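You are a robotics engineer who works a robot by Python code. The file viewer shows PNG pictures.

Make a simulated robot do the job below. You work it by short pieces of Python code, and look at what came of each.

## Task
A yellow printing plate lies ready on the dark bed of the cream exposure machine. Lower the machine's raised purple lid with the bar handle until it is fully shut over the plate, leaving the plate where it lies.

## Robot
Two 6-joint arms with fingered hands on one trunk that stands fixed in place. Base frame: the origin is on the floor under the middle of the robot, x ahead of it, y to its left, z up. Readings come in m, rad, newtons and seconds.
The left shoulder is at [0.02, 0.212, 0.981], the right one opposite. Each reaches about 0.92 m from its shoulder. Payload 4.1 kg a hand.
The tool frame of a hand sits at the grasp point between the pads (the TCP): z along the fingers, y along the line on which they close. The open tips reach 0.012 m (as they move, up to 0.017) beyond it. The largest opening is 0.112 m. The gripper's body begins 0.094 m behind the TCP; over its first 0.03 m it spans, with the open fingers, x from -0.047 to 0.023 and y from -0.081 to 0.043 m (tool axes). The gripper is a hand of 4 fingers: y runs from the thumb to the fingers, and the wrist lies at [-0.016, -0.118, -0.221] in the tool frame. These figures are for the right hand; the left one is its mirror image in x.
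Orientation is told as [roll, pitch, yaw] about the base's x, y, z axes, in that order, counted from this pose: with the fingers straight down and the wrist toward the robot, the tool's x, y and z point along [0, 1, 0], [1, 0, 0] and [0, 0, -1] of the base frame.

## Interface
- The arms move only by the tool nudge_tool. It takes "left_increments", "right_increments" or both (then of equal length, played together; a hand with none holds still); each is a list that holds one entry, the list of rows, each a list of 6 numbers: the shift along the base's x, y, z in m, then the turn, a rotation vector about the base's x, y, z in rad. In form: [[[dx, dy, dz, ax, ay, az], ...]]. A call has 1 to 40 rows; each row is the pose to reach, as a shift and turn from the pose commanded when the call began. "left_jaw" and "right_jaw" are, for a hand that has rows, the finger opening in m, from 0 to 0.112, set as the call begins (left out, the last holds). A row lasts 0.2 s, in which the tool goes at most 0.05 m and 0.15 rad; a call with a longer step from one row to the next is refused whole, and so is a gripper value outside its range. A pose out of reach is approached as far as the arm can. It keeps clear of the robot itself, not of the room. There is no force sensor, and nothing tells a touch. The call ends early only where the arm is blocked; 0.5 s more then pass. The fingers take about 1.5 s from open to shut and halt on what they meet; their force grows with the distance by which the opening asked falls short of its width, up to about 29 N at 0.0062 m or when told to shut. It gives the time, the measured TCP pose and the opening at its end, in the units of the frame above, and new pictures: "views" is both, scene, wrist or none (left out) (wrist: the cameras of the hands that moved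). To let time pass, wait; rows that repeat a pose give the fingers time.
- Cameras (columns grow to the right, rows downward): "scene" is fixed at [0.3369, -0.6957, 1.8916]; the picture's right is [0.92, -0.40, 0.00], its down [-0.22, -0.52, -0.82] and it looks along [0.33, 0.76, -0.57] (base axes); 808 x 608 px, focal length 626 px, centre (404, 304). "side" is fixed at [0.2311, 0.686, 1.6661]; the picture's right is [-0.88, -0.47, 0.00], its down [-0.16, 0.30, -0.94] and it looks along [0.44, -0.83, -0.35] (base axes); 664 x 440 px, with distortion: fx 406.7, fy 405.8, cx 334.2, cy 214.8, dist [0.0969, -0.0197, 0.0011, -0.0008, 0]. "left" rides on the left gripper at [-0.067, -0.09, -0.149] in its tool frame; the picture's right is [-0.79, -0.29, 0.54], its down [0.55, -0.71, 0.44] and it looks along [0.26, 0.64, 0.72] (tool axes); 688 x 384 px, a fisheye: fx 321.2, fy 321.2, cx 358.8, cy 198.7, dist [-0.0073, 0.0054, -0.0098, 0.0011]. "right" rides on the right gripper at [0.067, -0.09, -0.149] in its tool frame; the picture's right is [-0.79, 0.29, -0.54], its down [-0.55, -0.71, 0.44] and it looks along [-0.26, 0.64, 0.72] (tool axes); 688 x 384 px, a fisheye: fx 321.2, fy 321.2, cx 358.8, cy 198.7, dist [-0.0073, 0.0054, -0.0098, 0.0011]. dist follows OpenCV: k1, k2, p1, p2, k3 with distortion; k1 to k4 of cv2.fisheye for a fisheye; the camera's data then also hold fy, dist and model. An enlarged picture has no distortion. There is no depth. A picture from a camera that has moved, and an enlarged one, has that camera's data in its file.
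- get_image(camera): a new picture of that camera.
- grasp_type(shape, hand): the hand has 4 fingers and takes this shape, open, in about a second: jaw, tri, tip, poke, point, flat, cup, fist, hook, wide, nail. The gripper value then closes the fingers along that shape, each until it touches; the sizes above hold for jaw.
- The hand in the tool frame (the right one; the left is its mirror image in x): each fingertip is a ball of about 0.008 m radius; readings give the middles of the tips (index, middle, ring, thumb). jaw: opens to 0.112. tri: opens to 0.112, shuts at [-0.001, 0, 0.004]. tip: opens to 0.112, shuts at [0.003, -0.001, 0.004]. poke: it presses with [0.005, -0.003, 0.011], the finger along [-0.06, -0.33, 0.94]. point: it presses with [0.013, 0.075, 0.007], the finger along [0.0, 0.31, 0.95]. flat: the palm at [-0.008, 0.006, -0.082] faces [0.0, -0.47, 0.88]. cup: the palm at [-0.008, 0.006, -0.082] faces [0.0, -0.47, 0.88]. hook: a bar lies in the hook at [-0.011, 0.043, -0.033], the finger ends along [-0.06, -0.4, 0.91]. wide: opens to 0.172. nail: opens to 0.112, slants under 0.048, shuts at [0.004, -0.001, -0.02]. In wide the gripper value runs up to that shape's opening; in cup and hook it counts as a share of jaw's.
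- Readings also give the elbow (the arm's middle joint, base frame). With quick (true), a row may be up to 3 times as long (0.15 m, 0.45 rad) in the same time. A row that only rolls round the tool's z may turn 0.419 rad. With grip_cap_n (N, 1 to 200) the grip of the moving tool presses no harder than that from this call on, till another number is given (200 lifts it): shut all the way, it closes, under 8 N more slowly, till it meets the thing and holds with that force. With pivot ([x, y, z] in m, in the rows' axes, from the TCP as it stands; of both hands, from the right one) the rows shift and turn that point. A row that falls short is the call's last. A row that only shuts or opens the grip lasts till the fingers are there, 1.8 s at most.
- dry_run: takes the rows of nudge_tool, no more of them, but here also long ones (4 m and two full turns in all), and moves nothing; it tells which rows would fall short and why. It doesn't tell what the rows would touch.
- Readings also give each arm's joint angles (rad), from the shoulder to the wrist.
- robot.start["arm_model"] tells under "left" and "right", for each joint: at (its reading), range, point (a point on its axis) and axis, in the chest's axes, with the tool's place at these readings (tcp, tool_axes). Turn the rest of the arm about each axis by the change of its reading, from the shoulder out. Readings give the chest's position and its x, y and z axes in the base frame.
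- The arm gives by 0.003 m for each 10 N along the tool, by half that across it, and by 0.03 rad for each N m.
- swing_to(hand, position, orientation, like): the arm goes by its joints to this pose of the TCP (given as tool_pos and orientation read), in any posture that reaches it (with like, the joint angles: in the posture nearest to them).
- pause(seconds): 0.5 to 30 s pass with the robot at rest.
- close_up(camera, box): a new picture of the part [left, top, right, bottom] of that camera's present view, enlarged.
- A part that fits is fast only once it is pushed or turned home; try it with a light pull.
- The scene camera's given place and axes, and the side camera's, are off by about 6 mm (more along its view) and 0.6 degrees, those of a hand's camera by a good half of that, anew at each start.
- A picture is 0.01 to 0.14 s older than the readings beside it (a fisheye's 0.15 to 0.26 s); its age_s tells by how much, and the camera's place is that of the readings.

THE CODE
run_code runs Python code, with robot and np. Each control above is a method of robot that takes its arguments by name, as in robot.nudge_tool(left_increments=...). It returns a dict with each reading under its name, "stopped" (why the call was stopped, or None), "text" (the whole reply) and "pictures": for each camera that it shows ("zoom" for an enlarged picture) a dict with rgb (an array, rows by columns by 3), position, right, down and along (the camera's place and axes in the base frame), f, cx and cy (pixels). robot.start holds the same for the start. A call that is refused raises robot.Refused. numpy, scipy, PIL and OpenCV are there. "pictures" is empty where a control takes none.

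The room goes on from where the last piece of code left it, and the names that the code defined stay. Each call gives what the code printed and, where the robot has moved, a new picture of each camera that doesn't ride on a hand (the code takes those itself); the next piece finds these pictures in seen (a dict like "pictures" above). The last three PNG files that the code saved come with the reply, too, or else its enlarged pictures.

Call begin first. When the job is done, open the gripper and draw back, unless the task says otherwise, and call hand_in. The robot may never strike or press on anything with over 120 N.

Request:
begin()

```text
The code runs in /workdir/runs/start0.
t: 0.0
left_tool_pos: [0.3942, 0.2124, 1.1825]
left_orientation: [0.0, 0.0, -0.001]
left_opening: 0.1117
left_shape: jaw
left_fingertips: [[-0.0116, 0.0628, 0.0043], [0.0115, 0.0633, 0.0041], [0.0341, 0.0644, -0.0005], [-0.001, -0.0638, 0.0022]]
left_joint angles: [-0.637, -0.113, 0.0, 1.85, -0.698, 1.115, 0.74]
left_elbow: [0.0129, 0.3436, 1.3312]
right_tool_pos: [0.3938, -0.2109, 1.1833]
right_orientation: [0.0, -0.002, 0.001]
right_opening: 0.1113
right_shape: jaw
right_fingertips: [[0.012, 0.0632, 0.0036], [-0.0105, 0.0639, 0.0037], [-0.0338, 0.0637, -0.0003], [0.0001, -0.0641, 0.0021]]
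right_joint angles: [-0.635, -0.113, 0.0, 1.85, -0.698, 1.115, 0.742]
right_elbow: [0.0151, -0.343, 1.3287]
chest position: [-0.0005, 0.0001, 0.9802]
chest axes: [[1.0, 0.0, 0.0], [0.0, 1.0, 0.0], [0.0, 0.0, 1.0]]
at 0 s; pictures: scene, side
```

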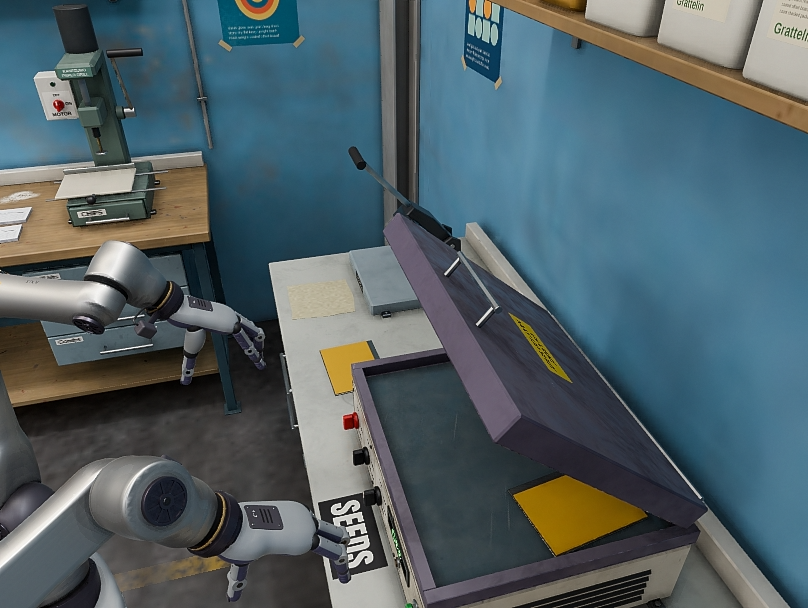

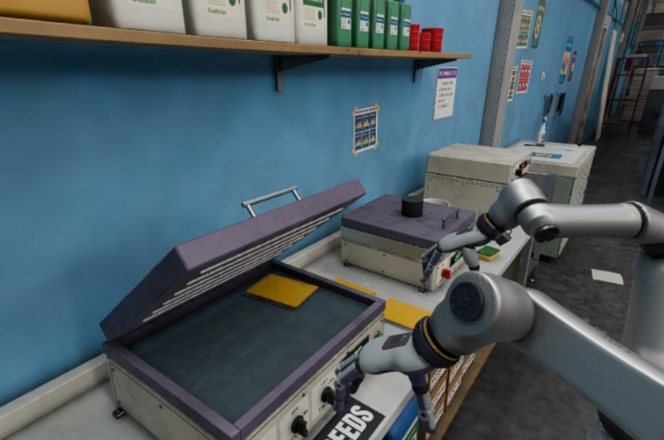

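```python
print(robot.start.keys())
print(robot.start['arm_model'])
for k,v in robot.start['pictures'].items():
    print(k,{a:b for a,b in v.items() if a!='rgb'})
from PIL import Image
r1=robot.close_up(camera='scene',box=[380,190,580,340])
r2=robot.close_up(camera='side',box=[220,160,380,266])
r3=robot.close_up(camera='scene',box=[330,190,730,608])
for r in (r1,r2,r3): print({a:b for a,b in r['pictures']['zoom'].items() if a!='rgb'}, r['pictures']['zoom']['rgb'].shape)
```

```text
dict_keys(['stopped', 'text', 't', 'left_tool_pos', 'left_orientation', 'left_opening', 'left_shape', 'left_fingertips', 'left_joint angles', 'left_elbow', 'right_tool_pos', 'right_orientation', 'right_opening', 'right_shape', 'right_fingertips', 'right_joint angles', 'right_elbow', 'chest position', 'chest axes', 'pictures', 'arm_model'])
{'left': {'at': [-0.63635, -0.11432, 0.0, 1.8497, -0.69813, 1.11457, 0.74072], 'range': [[-2.25147, 2.25147], [-1.46608, 2.05949], [0.0, 0.0], [0.03491, 2.56563], [-2.86234, 2.86234], [-2.00713, 2.00713], [-3.00197, 3.00197]], 'point': [[0.02, 0.1566, -0.1514], [0.02, 0.2119, 0.0], [0.0098, 0.2571, 0.1016], [0.0149, 0.3437, 0.35], [0.091, 0.2981, 0.3891], [0.2763, 0.2284, 0.4235], [0.3184, 0.2283, 0.3676]], 'axis': [[0.0, 0.3429, 0.9394], [0.5942, 0.7556, -0.2758], [0.0, 0.0, 0.0], [0.5942, 0.7556, -0.2758], [-0.7935, 0.6068, -0.0471], [0.5399, 0.7374, 0.4058], [-0.6018, 0.0011, 0.7987]], 'slides': [False, False, False, False, False, False, False], 'tcp': [0.3944, 0.2117, 0.2021], 'tool_axes': [[0.0012, 1.0, -0.0004], [1.0, -0.0012, -0.0001], [-0.0001, -0.0004, -1.0]]}, 'right': {'at': [-0.63565, -0.11414, 0.0, 1.84935, -0.69883, 1.11492, 0.74107], 'range': [[-2.25147, 2.25147], [-1.46608, 2.05949], [0.0, 0.0], [0.03491, 2.56563], [-2.86234, 2.86234], [-2.00713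, 2.00713], [-3.00197, 3.00197]], 'point': [[0.02, -0.1566, -0.1514], [0.02, -0.2119, 0.0], [0.0098, -0.2571, 0.1016], [0.0149, -0.3436, 0.35], [0.0911, -0.2981, 0.3891], [0.2764, -0.2285, 0.4235], [0.3185, -0.2285, 0.3676]], 'axis': [[0.0, 0.3429, -0.9394], [-0.5938, 0.7559, 0.2759], [0.0, 0.0, 0.0], [-0.5938, 0.7559, 0.2759], [0.7938, 0.6064, 0.047], [-0.5394, 0.7376, -0.4063], [0.6018, 0.0001, -0.7987]], 'slides': [False, False, False, False, False, False, False], 'tcp': [0.3946, -0.212, 0.2021], 'tool_axes': [[-0.0003, 1.0, -0.0001], [1.0, 0.0003, 0.0], [0.0, -0.0001, -1.0]]}}
scene {'position': array([ 0.3369, -0.6957,  1.8916]), 'right': array([ 0.9181, -0.3963,  0.    ]), 'down': array([-0.2247, -0.5206, -0.8237]), 'along': array([ 0.3264,  0.7562, -0.5671]), 'f': 626.1, 'cx': 404.0, 'cy': 304.0, 'age_s': 0.077}
right {'position': array([ 0.3045, -0.1458,  1.3318]), 'right': array([ 0.2854, -0.7922,  0.5394]), 'down': array([-0.7104, -0.5526, -0.4358]), 'along': array([ 0.6434, -0.2588, -0.7205]), 'f': 321.2, 'cx': 358.8, 'cy': 198.7, 'fy': 321.2, 'dist': array([-0.0073,  0.0054, -0.0098,  0.0011]), 'model': 'fisheye', 'age_s': 0.213}
left {'position': array([0.306 , 0.1449, 1.3313]), 'right': array([-0.2879, -0.7926, -0.5374]), 'down': array([-0.7107,  0.553 , -0.4349]), 'along': array([ 0.642 ,  0.2567, -0.7225]), 'f': 321.2, 'cx': 358.8, 'cy': 198.7, 'fy': 321.2, 'dist': array([-0.0073,  0.0054, -0.0098,  0.0011]), 'model': 'fisheye', 'age_s': 0.223}
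side {'position': array([0.2311, 0.686 , 1.6661]), 'right': array([-0.8813, -0.4725,  0.    ]), 'down': array([-0.1633,  0.3047, -0.9383]), 'along': array([ 0.4434, -0.827 , -0.3457]), 'f': 406.7, 'cx': 334.2, 'cy': 214.8, 'fy': 405.8, 'dist': array([ 0.0969, -0.0197,  0.0011, -0.0008,  0.    ]), 'model': 'radial', 'age_s': 0.115}
{'position': array([ 0.3369, -0.6957,  1.8916]), 'right': array([ 0.9181, -0.3963,  0.    ]), 'down': array([-0.2247, -0.5206, -0.8237]), 'along': array([ 0.3264,  0.7562, -0.5671]), 'f': 2529.3, 'cx': 97.0, 'cy': 461.6, 'age_s': 0.077} (608, 808, 3)
{'position': array([0.2311, 0.686 , 1.6661]), 'right': array([-0.8813, -0.4725,  0.    ]), 'down': array([-0.1633,  0.3047, -0.9383]), 'along': array([ 0.4434, -0.827 , -0.3457]), 'f': 1690.2, 'cx': 472.3, 'cy': 227.8, 'age_s': 0.115} (441, 664, 3)
{'position': array([ 0.3369, -0.6957,  1.8916]), 'right': array([ 0.9181, -0.3963,  0.    ]), 'down': array([-0.2247, -0.5206, -0.8237]), 'along': array([ 0.3264,  0.7562, -0.5671]), 'f': 910.6, 'cx': 220.7, 'cy': 165.8, 'age_s': 0.077} (608, 808, 3)
at 0 s; pictures: 002_zoom.png, 003_zoom.png, 004_zoom.png
```

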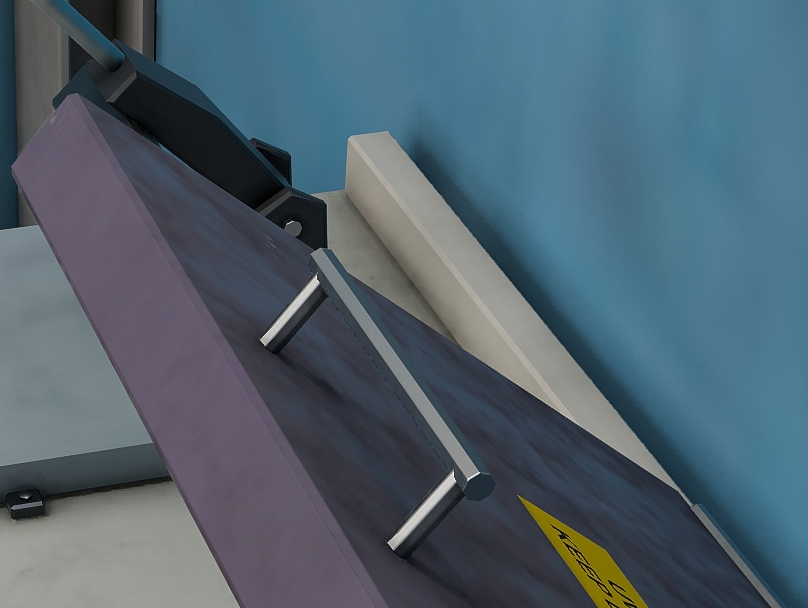

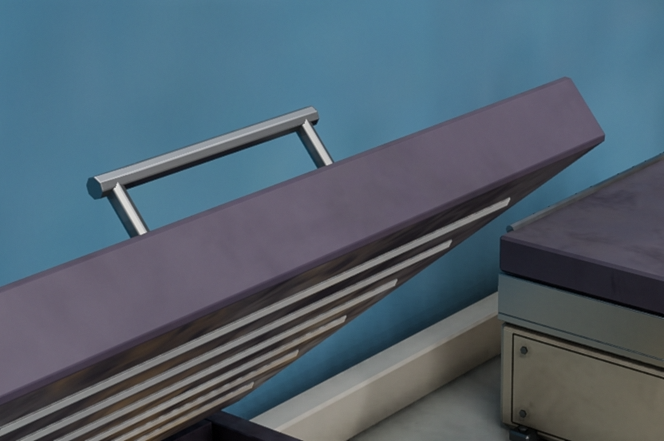

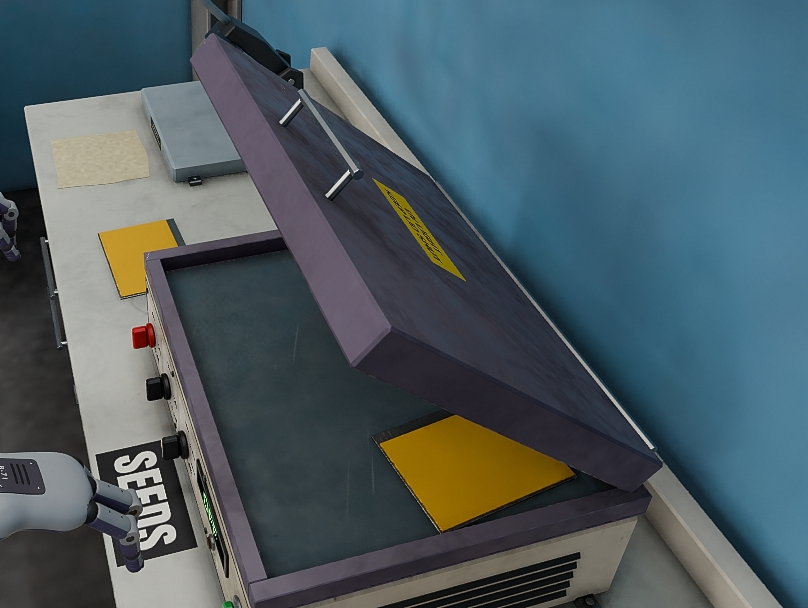

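```python
import cv2
def ray(c,u,v):
    if c.get('model')=='fisheye':
        K=np.array([[c['f'],0,c['cx']],[0,c['fy'],c['cy']],[0,0,1]])
        x,y=cv2.fisheye.undistortPoints(np.array([[[u,v]]],float),K,np.array(c['dist']))[0,0]
    elif c.get('model')=='radial':
        K=np.array([[c['f'],0,c['cx']],[0,c['fy'],c['cy']],[0,0,1]])
        x,y=cv2.undistortPoints(np.array([[[u,v]]],float),K,np.array(c['dist']))[0,0]
    else:
        x=(u-c['cx'])/c['f'];y=(v-c['cy'])/c['f']
    d=c['right']*x+c['down']*y+c['along']
    return np.array(c['position']),d/np.linalg.norm(d)
def tri(*obs):
    A=np.zeros((3,3));b=np.zeros(3);R=[]
    for c,u,v in obs:
        p,d=ray(c,u,v);M=np.eye(3)-np.outer(d,d);A+=M;b+=M@p;R.append((p,M))
    X=np.linalg.solve(A,b)
    return X.round(4),[round(float(np.linalg.norm(M@(X-p))),4) for p,M in R]
def proj(c,X):
    d=np.array(X)-c['position'];q=np.array([d@c['right'],d@c['down'],d@c['along']])
    K=np.array([[c['f'],0,c['cx']],[0,c.get('fy',c['f']),c['cy']],[0,0,1]])
    if c.get('model')=='fisheye':
        return cv2.fisheye.projectPoints(q.reshape(1,1,3),np.zeros(3),np.zeros(3),K,np.array(c['dist']))[0].ravel()
    return cv2.projectPoints(q.reshape(1,1,3),np.zeros(3),np.zeros(3),K,np.array(c.get('dist',np.zeros(5))))[0].ravel()
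z1,z2,z3=[r['pictures']['zoom'] for r in (r1,r2,r3)]
print('barL',tri((z1,320,257),(z2,95,188)))
print('barR',tri((z1,479,487),(z2,314,115)))
print('cornerR top',tri((z3,391,328),(z2,568,78)))
print('cornerR bot',tri((z3,354,366),(z2,605,138)))
r4=robot.close_up(camera='side',box=[80,170,400,440]);z4=r4['pictures']['zoom']
r5=robot.close_up(camera='scene',box=[560,400,760,600]);z5=r5['pictures']['zoom']
Image.fromarray(np.vstack([robot.start['pictures']['left']['rgb'],robot.start['pictures']['right']['rgb']])).save('w.png')
Image.fromarray(z4['rgb']).save('z4.png');Image.fromarray(z5['rgb']).save('z5.png')
```

```text
barL (array([0.7683, 0.0741, 1.3911]), [0.0047, 0.0047])
barR (array([ 0.7457, -0.0887,  1.3901]), [0.0043, 0.0043])
cornerR top (array([ 0.6705, -0.2697,  1.3789]), [0.004, 0.004])
cornerR bot (array([ 0.6421, -0.2663,  1.3441]), [0.0037, 0.0037])
at 0 s; pictures: w.png, z4.png, z5.png
```

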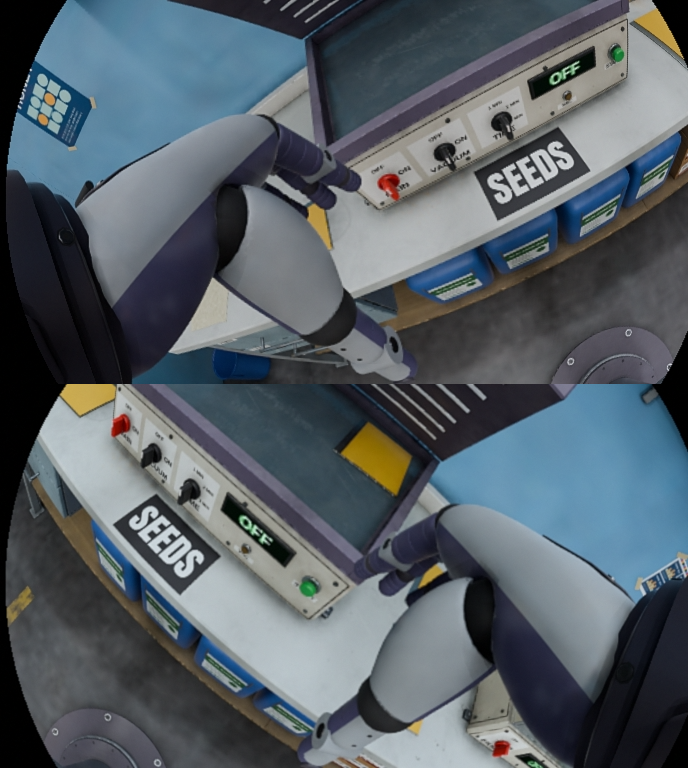

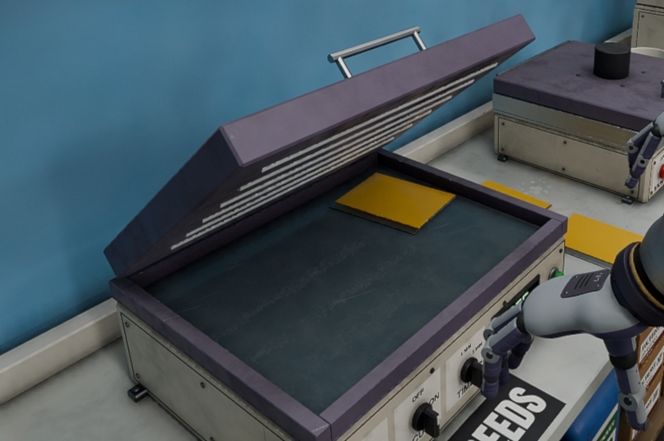

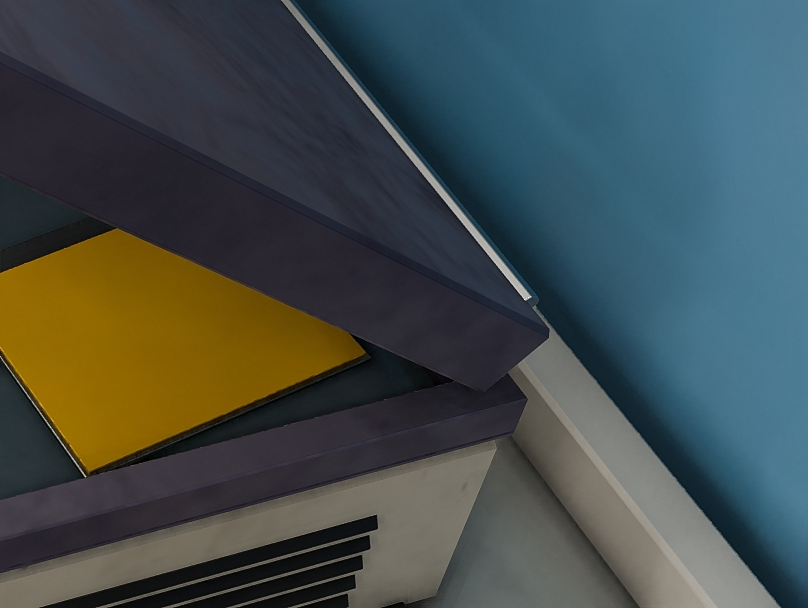

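```python
print('L top',tri((z1,76,95),(z4,222,126)))
print('L bot',tri((z1,12,170),(z4,241,166)))
print('frame FL',tri((z3,145,253),(z4,330,426)))
print('frame FR',tri((z3,251,585),(z4,567,218)))
print('plate a',tri((z3,379,444),(z4,337,201)))
print('plate b',tri((z3,444,530),(z4,457,196)))
print('plate b2',tri((z3,444,530),(z4,417,229)))
print('plate c',tri((z3,379,444),(z4,417,229)))
print('plate d',tri((z3,575,474),(z4,377,173)))
def onplane(c,u,v,p0,n):
    p,d=ray(c,u,v);t=(np.array(p0)-p)@n/(d@n);return (p+t*d).round(4)
a=tri((z1,76,95),(z4,222,126))[0]; b=tri((z3,391,328),(z2,568,78))[0]
h=(a-b);print(h,np.linalg.norm(h),np.degrees(np.arctan2(h[0],h[1])))
h[2]=0;h/=np.linalg.norm(h)
for n,(u,v) in dict(lidbacktop=(549,333),lidbackbot=(484,392),frameback=(527,398),framebackbot=(515,433)).items(): print(n,onplane(z5,u,v,b,h))
print('hinge end',onplane(z5,534,301,b+0.02*h,h))
for n,(u,v) in dict(lidbacktop=(104,251),lidbackbot=(119,277),frameback=(109,282)).items(): print(n,onplane(z4,u,v,a,h))
```

```text
L top (array([0.7446, 0.2661, 1.3812]), [0.0059, 0.0059])
L bot (array([0.7161, 0.2728, 1.3463]), [0.007, 0.007])
frame FL (array([0.6385, 0.2695, 1.0506]), [0.0039, 0.0039])
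frame FR (array([ 0.5665, -0.2461,  1.0483]), [0.0036, 0.0036])
plate a (array([ 0.8556, -0.094 ,  1.0322]), [0.0753, 0.0753])
plate b (array([ 0.7872, -0.2578,  1.0231]), [0.0028, 0.0028])
plate b2 (array([ 0.8381, -0.2164,  0.9519]), [0.0156, 0.0156])
plate c (array([ 0.7878, -0.1312,  1.022 ]), [0.0069, 0.0069])
plate d (array([ 0.9658, -0.2566,  1.0239]), [0.0047, 0.0047])
[0.0741 0.5358 0.0023] 0.5409045572002514 7.873938131725632
lidbacktop [ 1.01   -0.3166  1.084 ]
lidbackbot [ 0.9834 -0.313   1.0457]
frameback [ 1.0141 -0.3172  1.0291]
framebackbot [ 1.0163 -0.3175  0.9981]
hinge end [ 1.0194 -0.2978  1.0822]
lidbacktop [1.0923 0.218  1.0969]
lidbackbot [1.0621 0.2222 1.0661]
frameback [1.0992 0.2171 1.0408]
at 0 s; pictures: none, as the robot has not moved
```

```python
from scipy.spatial.transform import Rotation as Rot
from scipy.optimize import least_squares
f=np.array([h[1],-h[0],0]);Z=np.array([0,0,1.])
yaw=np.arctan2(f[1],f[0]);print(np.degrees(yaw))
ang=np.radians(40);nrm=f*np.sin(ang)+Z*np.cos(ang)
barL=tri((z1,320,257),(z2,95,188))[0];barR=tri((z1,479,487),(z2,314,115))[0];bar=(barL+barR)/2
print('standoff',(bar-(a+b)/2)@nrm,'setback',(bar-(a+b)/2)@(f*np.cos(ang)-Z*np.sin(ang)))
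for uv in [(268,346),(398,549)]:
    p=onplane(z1,*uv,b,nrm);print(p,(p-b)@(f*np.cos(ang)-Z*np.sin(ang)),(p-bar)@h)
R0=np.array([[0,1,0],[1,0,0],[0,0,-1.]]).T
def Rm(rpy): return Rot.from_euler('xyz',rpy).as_matrix()@R0
chest=np.array(robot.start['chest position'])
def fk(side,q):
    m=robot.start['arm_model'][side];p=np.array(m['tcp']);R=np.array(m['tool_axes']).T
    for i in range(6,-1,-1):
        ax=np.array(m['axis'][i])
        if np.linalg.norm(ax)<.5: continue
        Q=Rot.from_rotvec(ax/np.linalg.norm(ax)*(q[i]-m['at'][i])).as_matrix();c=np.array(m['point'][i])
        p=c+Q@(p-c);R=Q@R
    return p+chest,R
def ik(side,p,R,q0):
    m=robot.start['arm_model'][side];rg=np.array(m['range']);idx=[0,1,3,4,5,6]
    def full(x): q=np.zeros(7);q[idx]=x;return q
    def res(x):
        pp,RR=fk(side,full(x));return np.r_[pp-p,0.3*Rot.from_matrix(RR@R.T).as_rotvec()]
    s=least_squares(res,np.clip(np.array(q0)[idx],rg[idx,0]+1e-3,rg[idx,1]-1e-3),bounds=(rg[idx,0],rg[idx,1]))
    return full(s.x),np.linalg.norm(s.fun)
for side,off in (('left',0.02),('right',-0.035)):
    q=robot.start[side+'_joint angles']
    for pit in (-90,-80,-70,-65,-60,-55,-50):
        q,e=ik(side,bar+off*h,Rm([0,np.radians(pit),yaw]),robot.start[side+'_joint angles'])
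        print(side,pit,q.round(2),round(e,4))
```

```text
-7.873938131725632
standoff 0.040052254569546815 setback 0.031319531901377845
[0.7353 0.0569 1.3626] 0.025374568607016704 0.060621945227765685
[ 0.718  -0.0803  1.3612] 0.02754509462222334 -0.0776545125564353
left -90 [-0.41  0.84  0.    0.85 -2.86  0.67  2.48] 0.046
left -80 [-0.39  0.77  0.    0.91 -2.86  0.5   2.48] 0.0162
left -70 [-0.4   0.74  0.    0.89 -2.62  0.34  2.25] 0.0
left -65 [-0.44  0.75  0.    0.86 -2.24  0.3   1.87] 0.0
left -60 [-0.51  0.8   0.    0.73 -1.66  0.34  1.3 ] 0.0
left -55 [-0.58  0.9   0.    0.45 -1.13  0.48  0.73] 0.0081
left -50 [-0.59  0.88  0.    0.44 -1.03  0.55  0.64] 0.0226
right -90 [-0.39  0.8   0.    1.03 -2.86  0.94  2.37] 0.0046
right -80 [-0.43  0.75  0.    1.04 -2.66  0.8   2.21] 0.0
right -70 [-0.49  0.75  0.    0.96 -2.32  0.69  1.91] 0.0
right -65 [-0.52  0.78  0.    0.87 -2.09  0.66  1.69] 0.0
right -60 [-0.56  0.84  0.    0.7  -1.79  0.66  1.37] 0.0
right -55 [-0.6   0.93  0.    0.44 -1.48  0.71  1.03] 0.0074
right -50 [-0.62  0.91  0.    0.44 -1.38  0.75  0.94] 0.021
at 0 s; pictures: none, as the robot has not moved
```

```python
S=dict(robot.start)
def upd(r):
    global S
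    S={**S,**{k:v for k,v in r.items() if k!='pictures'}};return r
def pose(side): return np.array(S[side+'_tool_pos']),Rm(S[side+'_orientation'])
cmd={s:pose(s) for s in('left','right')}
def rows_for(side,wps):
    p0,Rc=cmd[side]
    return [[*map(float,p-p0),*map(float,Rot.from_matrix(R@Rc.T).as_rotvec())] for p,R in wps]
def line(side,p,R,step=0.02,astep=0.08):
    p0,Rc=cmd[side];rv=Rot.from_matrix(R@Rc.T).as_rotvec()
    n=int(max(1,np.ceil(np.linalg.norm(p-p0)/step),np.ceil(np.linalg.norm(rv)/astep)))
    return [(p0+(p-p0)*i/n,Rot.from_rotvec(rv*i/n).as_matrix()@Rc) for i in range(1,n+1)]
def go(side,wps,jaw=None,**kw):
    k={side+'_increments':[rows_for(side,wps)]}
    if jaw is not None:k[side+'_jaw']=jaw
    r=upd(robot.nudge_tool(**k,**kw));cmd[side]=wps[-1]
    p,R=pose(side)
    print('stopped',r['stopped'],'pos',p,'err',(p-wps[-1][0]).round(4),'rot err',Rot.from_matrix(R@wps[-1][1].T).as_rotvec().round(3),'open',r[side+'_opening'],'q',r[side+'_joint angles'])
    return r
Rg=Rm([0,np.radians(-62),yaw]);G=bar-0.025*h
pre=G-0.14*Rg[:,2]
w=line('right',pre,Rg)
print(len(w),robot.dry_run(right_increments=[rows_for('right',w+[(G,Rg)])])['text'])
```

```text
21 every row is in reach
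right fingertips at the last pose, as now bent (base frame): [[0.789, -0.026, 1.444], [0.786, -0.049, 1.445], [0.78, -0.071, 1.446], [0.726, -0.029, 1.333]]
at 0 s; pictures: scene, side
```

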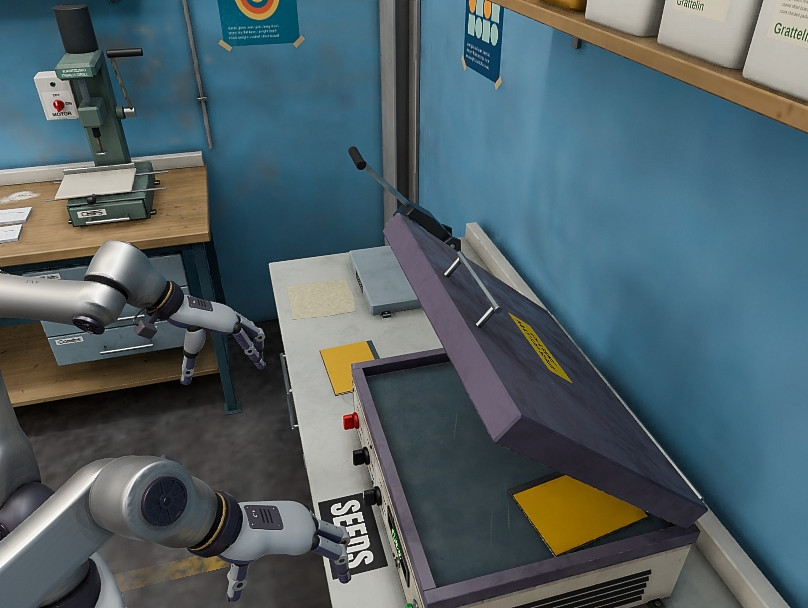

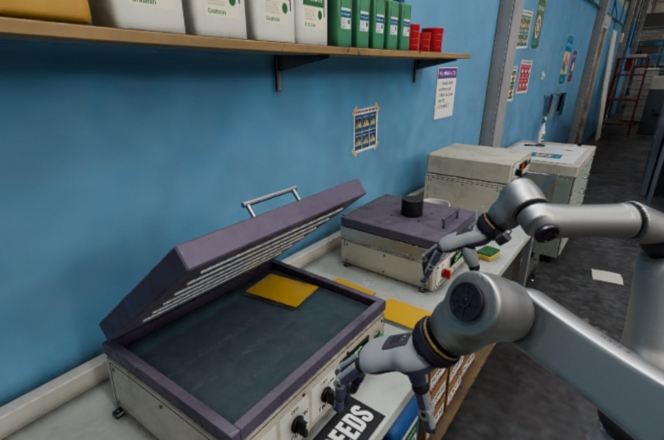

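```python
r=go('right',w,jaw=0.035,views='wrist')
print(S['right_fingertips'])
Image.fromarray(r['pictures']['right']['rgb']).resize((1376,768)).save('w.png')
wr=r['pictures']['right']
za=robot.close_up(camera='scene',box=[280,150,540,345])['pictures']['zoom']
zb=robot.close_up(camera='side',box=[230,110,450,256])['pictures']['zoom']
Image.fromarray(za['rgb']).save('za.png');Image.fromarray(zb['rgb']).save('zb.png')
```

```text
stopped None pos [ 0.632  -0.0163  1.4553] err [ 0.0009 -0.0012 -0.001 ] rot err [ 0.003 -0.001  0.005] open 0.0351 q [-0.747, 0.545, 0.0, 1.105, -1.899, 0.86, 1.497]
[[0.0086, 0.0248, 0.0036], [-0.011, 0.0248, 0.0042], [-0.0313, 0.0259, 0.0013], [0.0, -0.0256, 0.0036]]
at 5 s; pictures: scene, side, w.png, za.png, zb.png
```

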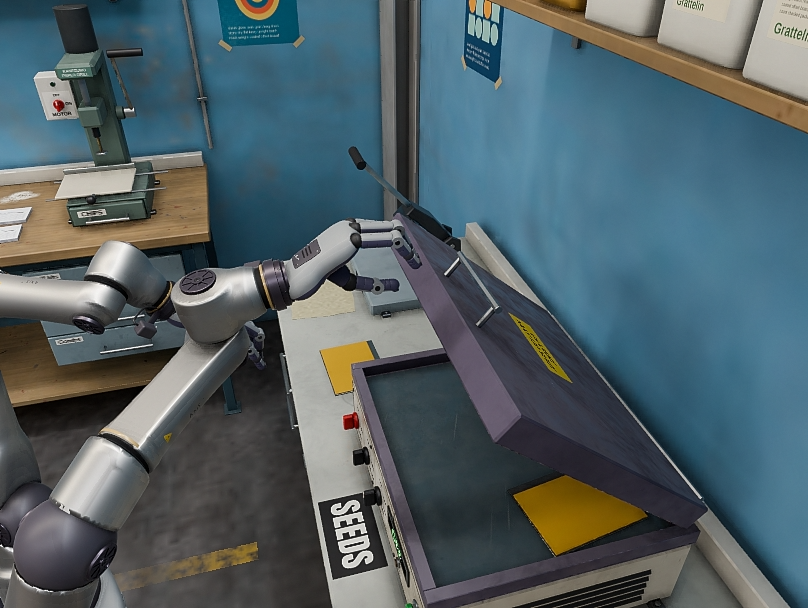

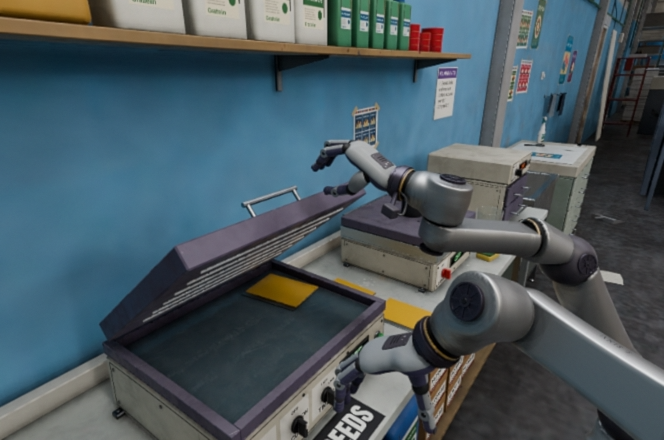

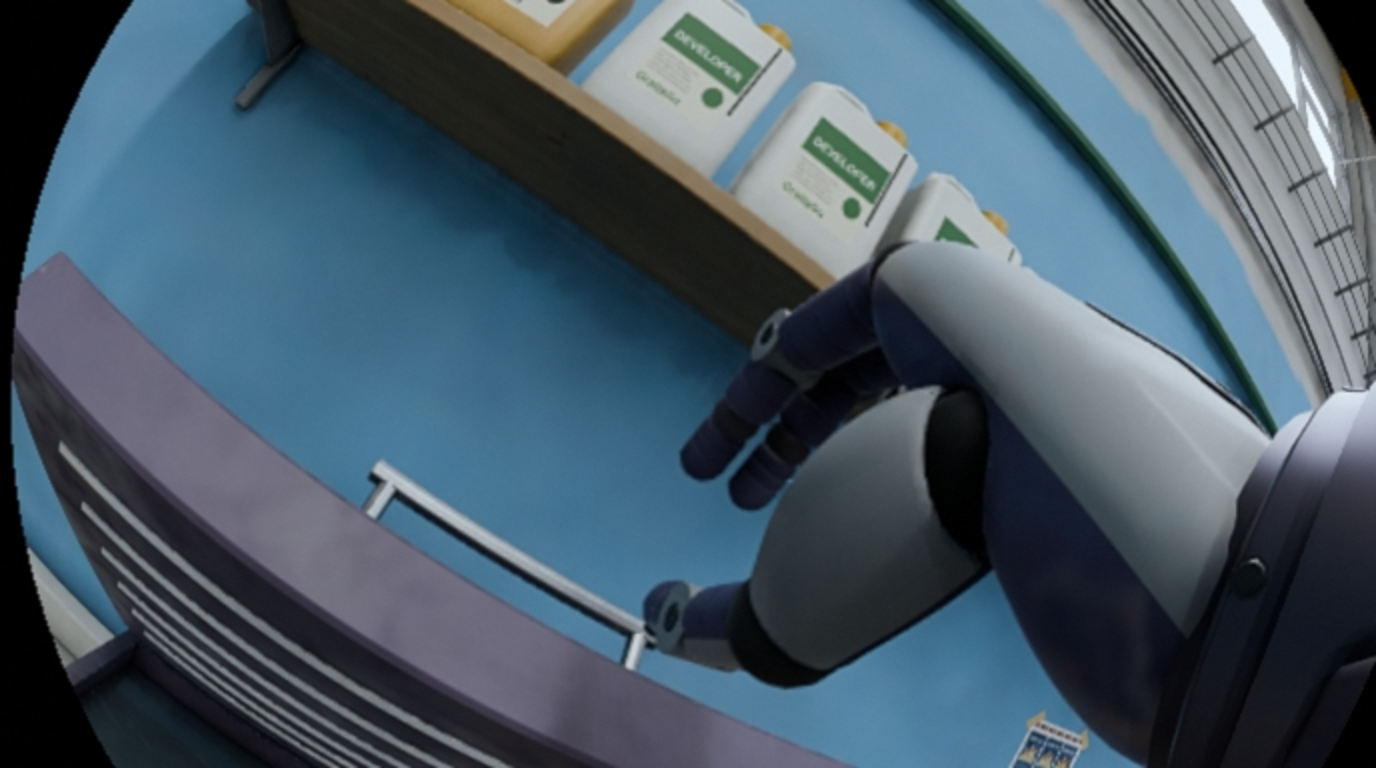

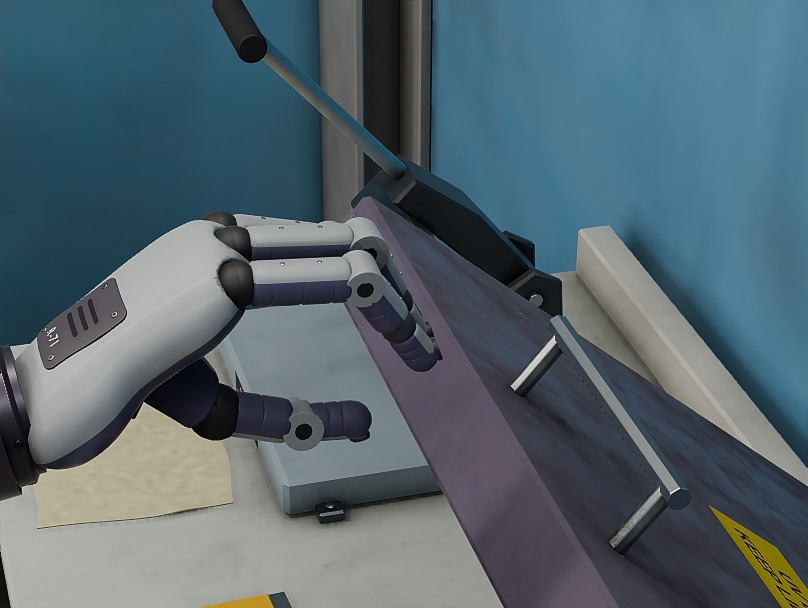

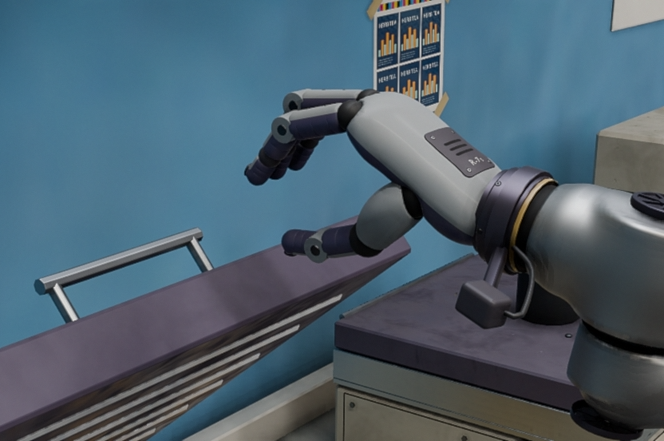

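```python
p,R=pose('right');tips=[p+R@np.array(t) for t in S['right_fingertips']]
for t in tips: print(t.round(4),proj(za,t).round(),proj(zb,t).round(),(2*proj(wr,t)).round())
for n,o in dict(tip=((za,356,419),(zb,296,241)),ip=((za,300,422),(zb,318,246)),mcp=((za,215,412),(zb,366,238))).items():
    X,e=tri(*o);print(n,X,e,'tool',(R.T@(X-p)).round(4))
print('barL',tri((z1,320,257),(wr,381/2,468/2)),tri((z2,95,188),(wr,381/2,468/2)))
print('Ltop',tri((z1,76,95),(wr,62/2,253/2)),tri((z4,222,126),(wr,62/2,253/2)))
print('edge in tool at grasp',[(Rg.T@(x-G)).round(4) for x in (a,b)])
```

```text
[ 0.6478 -0.0098  1.4755] [416. 288.] [257. 165.] [706. 450.]
[ 0.6457 -0.0293  1.4752] [430. 310.] [274. 160.] [754. 484.]
[ 0.641  -0.0492  1.4775] [440. 329.] [295. 152.] [808. 509.]
[ 0.6233 -0.0151  1.431 ] [370. 392.] [293. 232.] [676. 608.]
tip [ 0.6185 -0.016   1.422 ] [0.004, 0.004] tool [-0.0016 -0.0357  0.0037]
ip [ 0.5959 -0.008   1.4228] [0.0056, 0.0056] tool [ 0.0033 -0.046  -0.0173]
mcp [ 0.5581 -0.0035  1.435 ] [0.0057, 0.0057] tool [ 0.0028 -0.0531 -0.0567]
barL (array([0.76  , 0.0645, 1.3993]), [0.0052, 0.0052]) (array([0.7765, 0.0682, 1.3968]), [0.0047, 0.0047])
Ltop (array([0.7305, 0.243 , 1.3922]), [0.0035, 0.0035]) (array([0.7541, 0.2625, 1.3867]), [0.0037, 0.0037])
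edge in tool at grasp [array([ 0.2941, -0.0316, -0.0395]), array([-0.2468, -0.0337, -0.0384])]
at 5 s; pictures: none, as the robot has not moved
```

```python
r=upd(robot.grasp_type(shape='hook',hand='right'));print(r['right_opening'],r['right_fingertips'])
ims=[];Zs={}
for j in (0.112,0.075,0.045,0.02):
    r=go('right',[cmd['right']]*3,jaw=j);print(j,r['right_fingertips'])
    A=robot.close_up(camera='scene',box=[300,190,460,310])['pictures']['zoom']
    B=robot.close_up(camera='side',box=[290,125,410,215])['pictures']['zoom']
    Zs[j]=(A,B,dict(S))
    ims.append(np.hstack([cv2.resize(A['rgb'],(533,400)),cv2.resize(B['rgb'],(533,400))]))
Image.fromarray(np.vstack(ims[:2])).save('h1.png');Image.fromarray(np.vstack(ims[2:])).save('h2.png')
```

```text
0.0397 [[0.0109, 0.0484, -0.0061], [-0.0105, 0.0555, 0.0012], [-0.0333, 0.047, -0.0064], [0.0536, 0.0539, -0.0463]]
stopped None pos [ 0.6322 -0.0158  1.4552] err [ 0.0011 -0.0007 -0.0011] rot err [ 0.003 -0.001  0.005] open 0.0397 q [-0.747, 0.545, 0.0, 1.105, -1.899, 0.86, 1.499]
0.112 [[0.0111, 0.0453, -0.0069], [-0.011, 0.0515, -0.0014], [-0.0335, 0.0445, -0.0072], [0.0551, 0.0535, -0.0461]]
stopped None pos [ 0.6322 -0.0158  1.4552] err [ 0.0011 -0.0007 -0.0011] rot err [ 0.003 -0.001  0.005] open 0.0268 q [-0.747, 0.545, 0.0, 1.105, -1.899, 0.86, 1.499]
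0.075 [[0.0085, 0.0231, -0.0133], [-0.0111, 0.0249, -0.0074], [-0.0304, 0.02, -0.0117], [0.0535, 0.0542, -0.0463]]
stopped None pos [ 0.6322 -0.0158  1.4552] err [ 0.0011 -0.0007 -0.0011] rot err [ 0.003 -0.001  0.005] open 0.0161 q [-0.747, 0.545, 0.0, 1.105, -1.899, 0.86, 1.499]
0.045 [[0.0071, 0.0066, -0.0218], [-0.0109, 0.0078, -0.0169], [-0.029, 0.004, -0.0219], [0.0535, 0.0542, -0.0463]]
stopped None pos [ 0.6322 -0.0158  1.4552] err [ 0.0011 -0.0007 -0.0011] rot err [ 0.003 -0.001  0.005] open 0.007 q [-0.747, 0.545, 0.0, 1.105, -1.899, 0.86, 1.499]
0.02 [[0.0074, -0.0048, -0.0326], [-0.011, -0.0047, -0.029], [-0.0281, -0.009, -0.0343], [0.0534, 0.0526, -0.0459]]
at 11 s; pictures: scene, side, h1.png, h2.png
```

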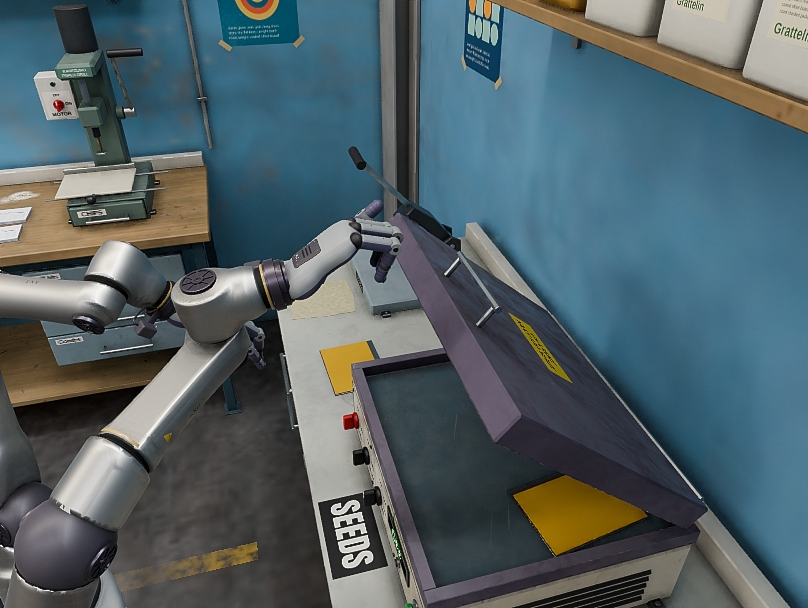

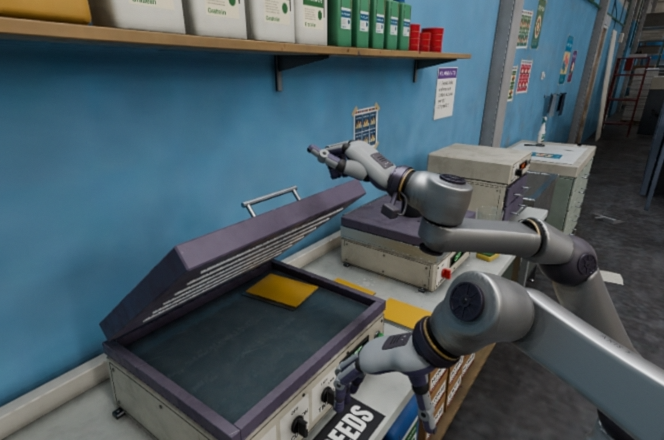

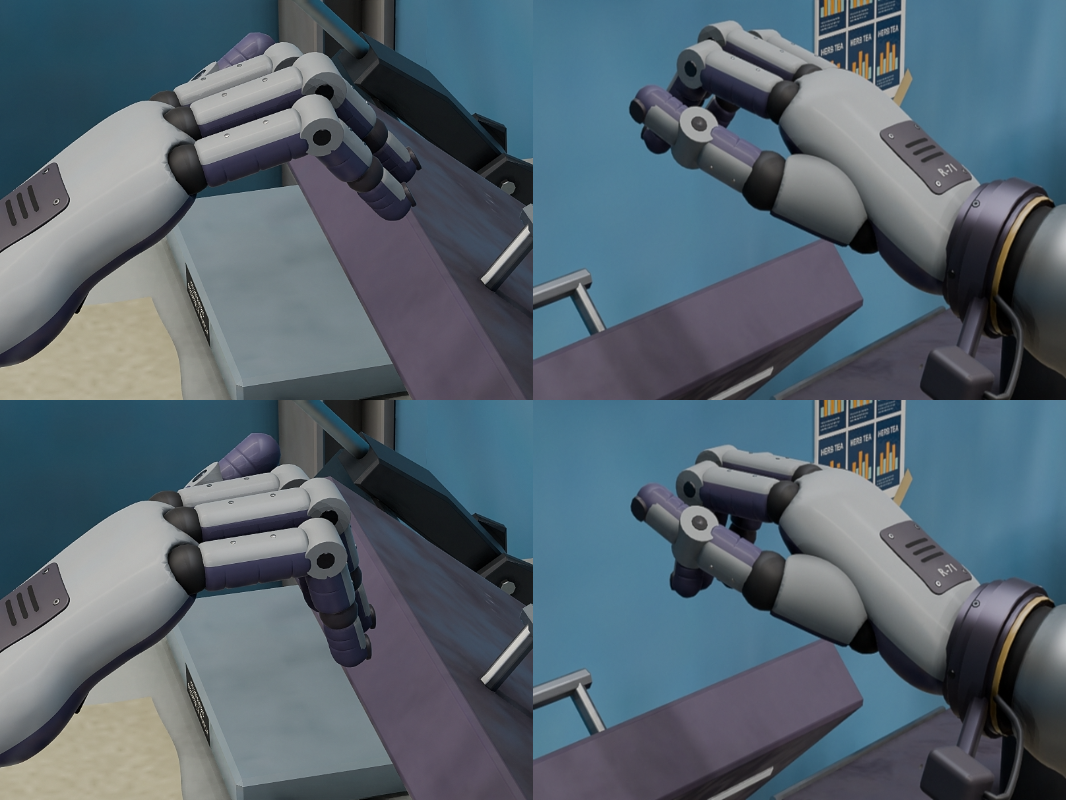

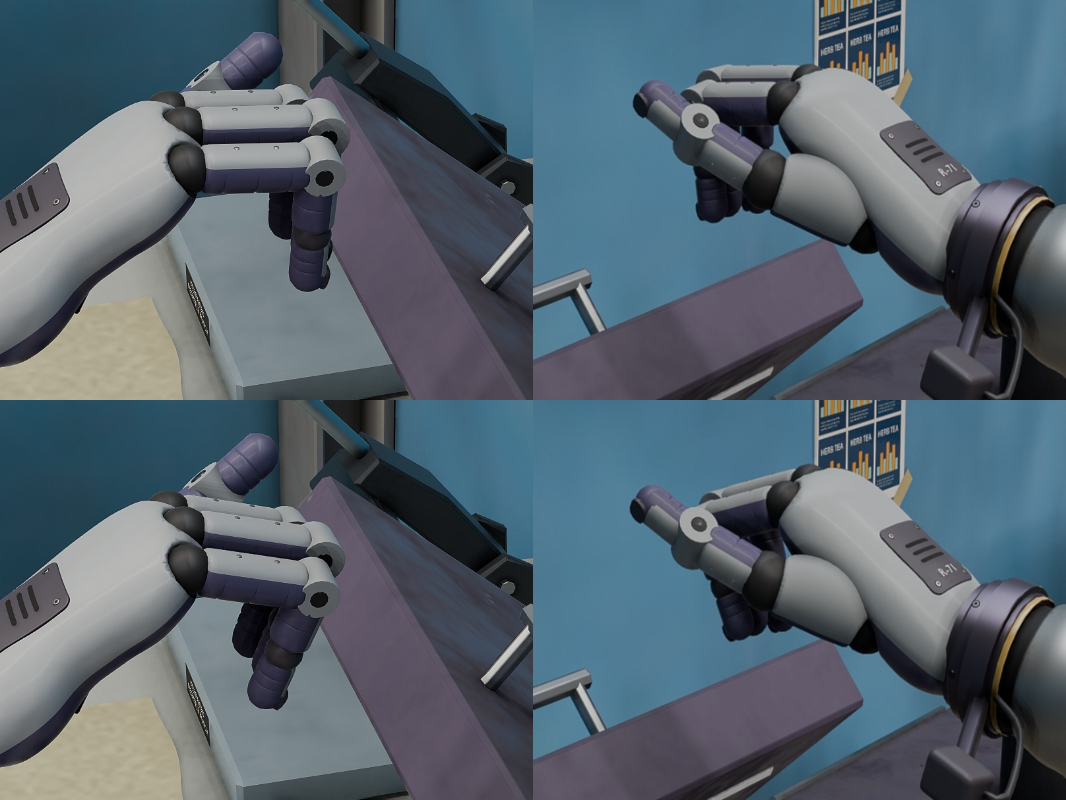

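```python
def adj(c,x):
    Q=Rot.from_rotvec(x[3:6]).as_matrix();d=dict(c);d['position']=c['position']+x[:3]
    for k in('right','down','along'):d[k]=Q@c[k]
    return d
known=[(tips[3],[('s',za,356,419),('d',zb,296,241),('w',wr,334,304)]),(tips[2],[('s',za,421,354)]),(tips[0],[('d',zb,256,174),('w',wr,353,228)]),(tips[1],[('w',wr,376.5,243)])]
free=dict(barL=[('s',z1,320,257),('d',z2,95,188),('w',wr,190.5,234)],barR=[('s',z1,479,487),('d',z2,314,115)],
 a=[('s',z1,76,95),('d',z4,222,126),('w',wr,31,126.5)],b=[('s',z3,391,328),('d',z2,568,78)],bb=[('s',z3,354,366),('d',z2,605,138)],
 FL=[('s',z3,145,253),('d',z4,330,426)],FR=[('s',z3,251,585),('d',z4,567,218)],pb=[('s',z3,444,530),('d',z4,457,196)])
X0=np.concatenate([tri(*[o[1:] for o in v])[0] for v in free.values()])
def res(x):
    cx=dict(s=x[:6],d=x[6:12],w=x[12:18]);out=[]
    for k,s in(('s',1),('d',1),('w',.55)): out+=list(cx[k][:3]/(.005*s))+list(cx[k][3:]/(.008*s))
    for X,ob in known+[(x[18+3*i:21+3*i],v) for i,v in enumerate(free.values())]:
        for k,c,u,v in ob:
            p_,d=ray(adj(c,cx[k]),u,v);e=X-p_;out+=list((e-d*(e@d))/0.0015)
    return np.array(out)
sol=least_squares(res,np.r_[np.zeros(18),X0]);CX=dict(s=sol.x[:6],d=sol.x[6:12],w=sol.x[12:18]);print(sol.cost,sol.x[:18].round(4))
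P={k:sol.x[18+3*i:21+3*i] for i,k in enumerate(free)}
for k in P:print(k,P[k].round(4))
h=P['a']-P['b']+P['FL']-P['FR'];h[2]=0;h/=np.linalg.norm(h);f=np.array([h[1],-h[0],0]);yaw=np.arctan2(f[1],f[0]);print('yaw',np.degrees(yaw))
fz=lambda X:np.array([X@f,X@h,X[2]]).round(4)
for k in P:print(k,fz(P[k]))
for n,(u,v) in dict(lidbacktop=(549,333),lidbackbot=(484,392),frameback=(527,398)).items(): print(n,fz(onplane(adj(z5,CX['s']),u,v,P['b'],h)))
for n,(u,v) in dict(lidbacktop=(104,251),lidbackbot=(119,277),frameback=(109,282)).items(): print(n,fz(onplane(adj(z4,CX['d']),u,v,P['a'],h)))
```

```text
6.845022178654952 [ 0.0034  0.0001  0.0051  0.0064 -0.0036 -0.0056  0.0034 -0.003   0.0007
 -0.0012 -0.0084 -0.0038 -0.0025  0.001   0.0008  0.0002  0.0004  0.002 ]
barL [0.7733 0.0695 1.4017]
barR [ 0.7497 -0.0912  1.3998]
a [0.7508 0.2625 1.3914]
b [ 0.6739 -0.2707  1.3879]
bb [ 0.6457 -0.2666  1.3529]
FL [0.6452 0.2692 1.0637]
FR [ 0.5719 -0.2436  1.0587]
pb [ 0.7914 -0.2573  1.0352]
yaw -8.176758699656006
barL [0.7555 0.1788 1.4017]
barR [0.755  0.0163 1.3998]
a [0.7058 0.3666 1.3914]
b [ 0.7055 -0.1721  1.3879]
bb [ 0.6771 -0.1721  1.3529]
FL [0.6004 0.3582 1.0637]
FR [ 0.6007 -0.1598  1.0587]
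pb [ 0.82   -0.1421  1.0352]
lidbacktop [ 1.0464 -0.1721  1.1024]
lidbackbot [ 1.0196 -0.1721  1.0649]
frameback [ 1.0502 -0.1721  1.0488]
lidbacktop [1.0536 0.3666 1.1078]
lidbackbot [1.0234 0.3666 1.0769]
frameback [1.0611 0.3665 1.052 ]
at 11 s; pictures: none, as the robot has not moved
```

```python
bar=(P['barL']+P['barR'])/2
Hf,Hz=1.052,1.106
rb=np.hypot(Hf-bar@f,bar[2]-Hz);th0=np.arctan2(bar[2]-Hz,Hf-bar@f);hb=bar@h
lid0=np.arctan2(1.3897-Hz,Hf-0.7056);print(rb,np.degrees(th0),np.degrees(lid0))
def barat(dl,off=-0.01): # dl: degrees lowered
    t=th0-np.radians(dl);return f*(Hf-rb*np.cos(t))+h*(hb+off)+Z*(Hz+rb*np.sin(t))
HK=np.array([-0.011,0.043,-0.033])
def hookpose(dl,down,dy=0,dz=0):
    R=Rm([0,np.radians(down-90),yaw]);return barat(dl)-R@HK+R@np.array([0,dy,dz]),R
for down in (34,36,38,40,42):
    print(down,[ (lambda q,e:(round(q[3],2),round(e,4)))(*ik('right',*hookpose(0,down,dy,dz),S['right_joint angles'])) for dy,dz in((0.025,-0.06),(0.022,-0.015),(0,0))])
for dl in (10,20,30,40):
    q,e=ik('right',*hookpose(dl,38-dl/4),S['right_joint angles']);print(dl,q.round(2),round(e,4))
r=go('right',line('right',*hookpose(0,38,0.025,-0.09),step=0.012),jaw=0.112,views='wrist')
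print(S['right_fingertips'])
wr2=r['pictures']['right'];Image.fromarray(wr2['rgb']).resize((1376,768)).save('w.png')
za=robot.close_up(camera='scene',box=[340,190,540,340])['pictures']['zoom']
zb=robot.close_up(camera='side',box=[230,130,400,243])['pictures']['zoom']
Image.fromarray(za['rgb']).save('za.png');Image.fromarray(zb['rgb']).save('zb.png')
```

```text
0.41823421288984436 44.809985534698804 39.317317810917274
34 [(np.float64(0.44), np.float64(0.0069)), (np.float64(0.44), np.float64(0.0116)), (np.float64(0.59), np.float64(0.0))]
36 [(np.float64(0.44), np.float64(0.0127)), (np.float64(0.44), np.float64(0.016)), (np.float64(0.44), np.float64(0.0021))]
38 [(np.float64(0.44), np.float64(0.0187)), (np.float64(0.44), np.float64(0.0206)), (np.float64(0.44), np.float64(0.0061))]
40 [(np.float64(0.44), np.float64(0.0249)), (np.float64(0.44), np.float64(0.0253)), (np.float64(0.44), np.float64(0.0103))]
42 [(np.float64(0.44), np.float64(0.0311)), (np.float64(0.44), np.float64(0.0301)), (np.float64(0.44), np.float64(0.0147))]
10 [-0.58  0.68  0.    1.28 -2.07  0.83  1.84] 0.0
20 [-0.56  0.62  0.    1.62 -2.32  1.    2.18] 0.0
30 [-0.53  0.65  0.    1.85 -2.47  1.2   2.4 ] 0.0
40 [-0.48  0.75  0.    1.97 -2.58  1.41  2.57] 0.0
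stopped None pos [ 0.681  -0.0077  1.4313] err [-0.0252 -0.0058  0.0096] rot err [-0.003 -0.052  0.001] open 0.0399 q [-0.747, 0.871, 0.0, 0.456, -1.471, 0.871, 0.977]
[[0.0109, 0.046, -0.0085], [-0.0107, 0.0509, 0.0007], [-0.0316, 0.0444, -0.0063], [0.0534, 0.0526, -0.0459]]
at 13 s; pictures: scene, side, w.png, za.png, zb.png
```

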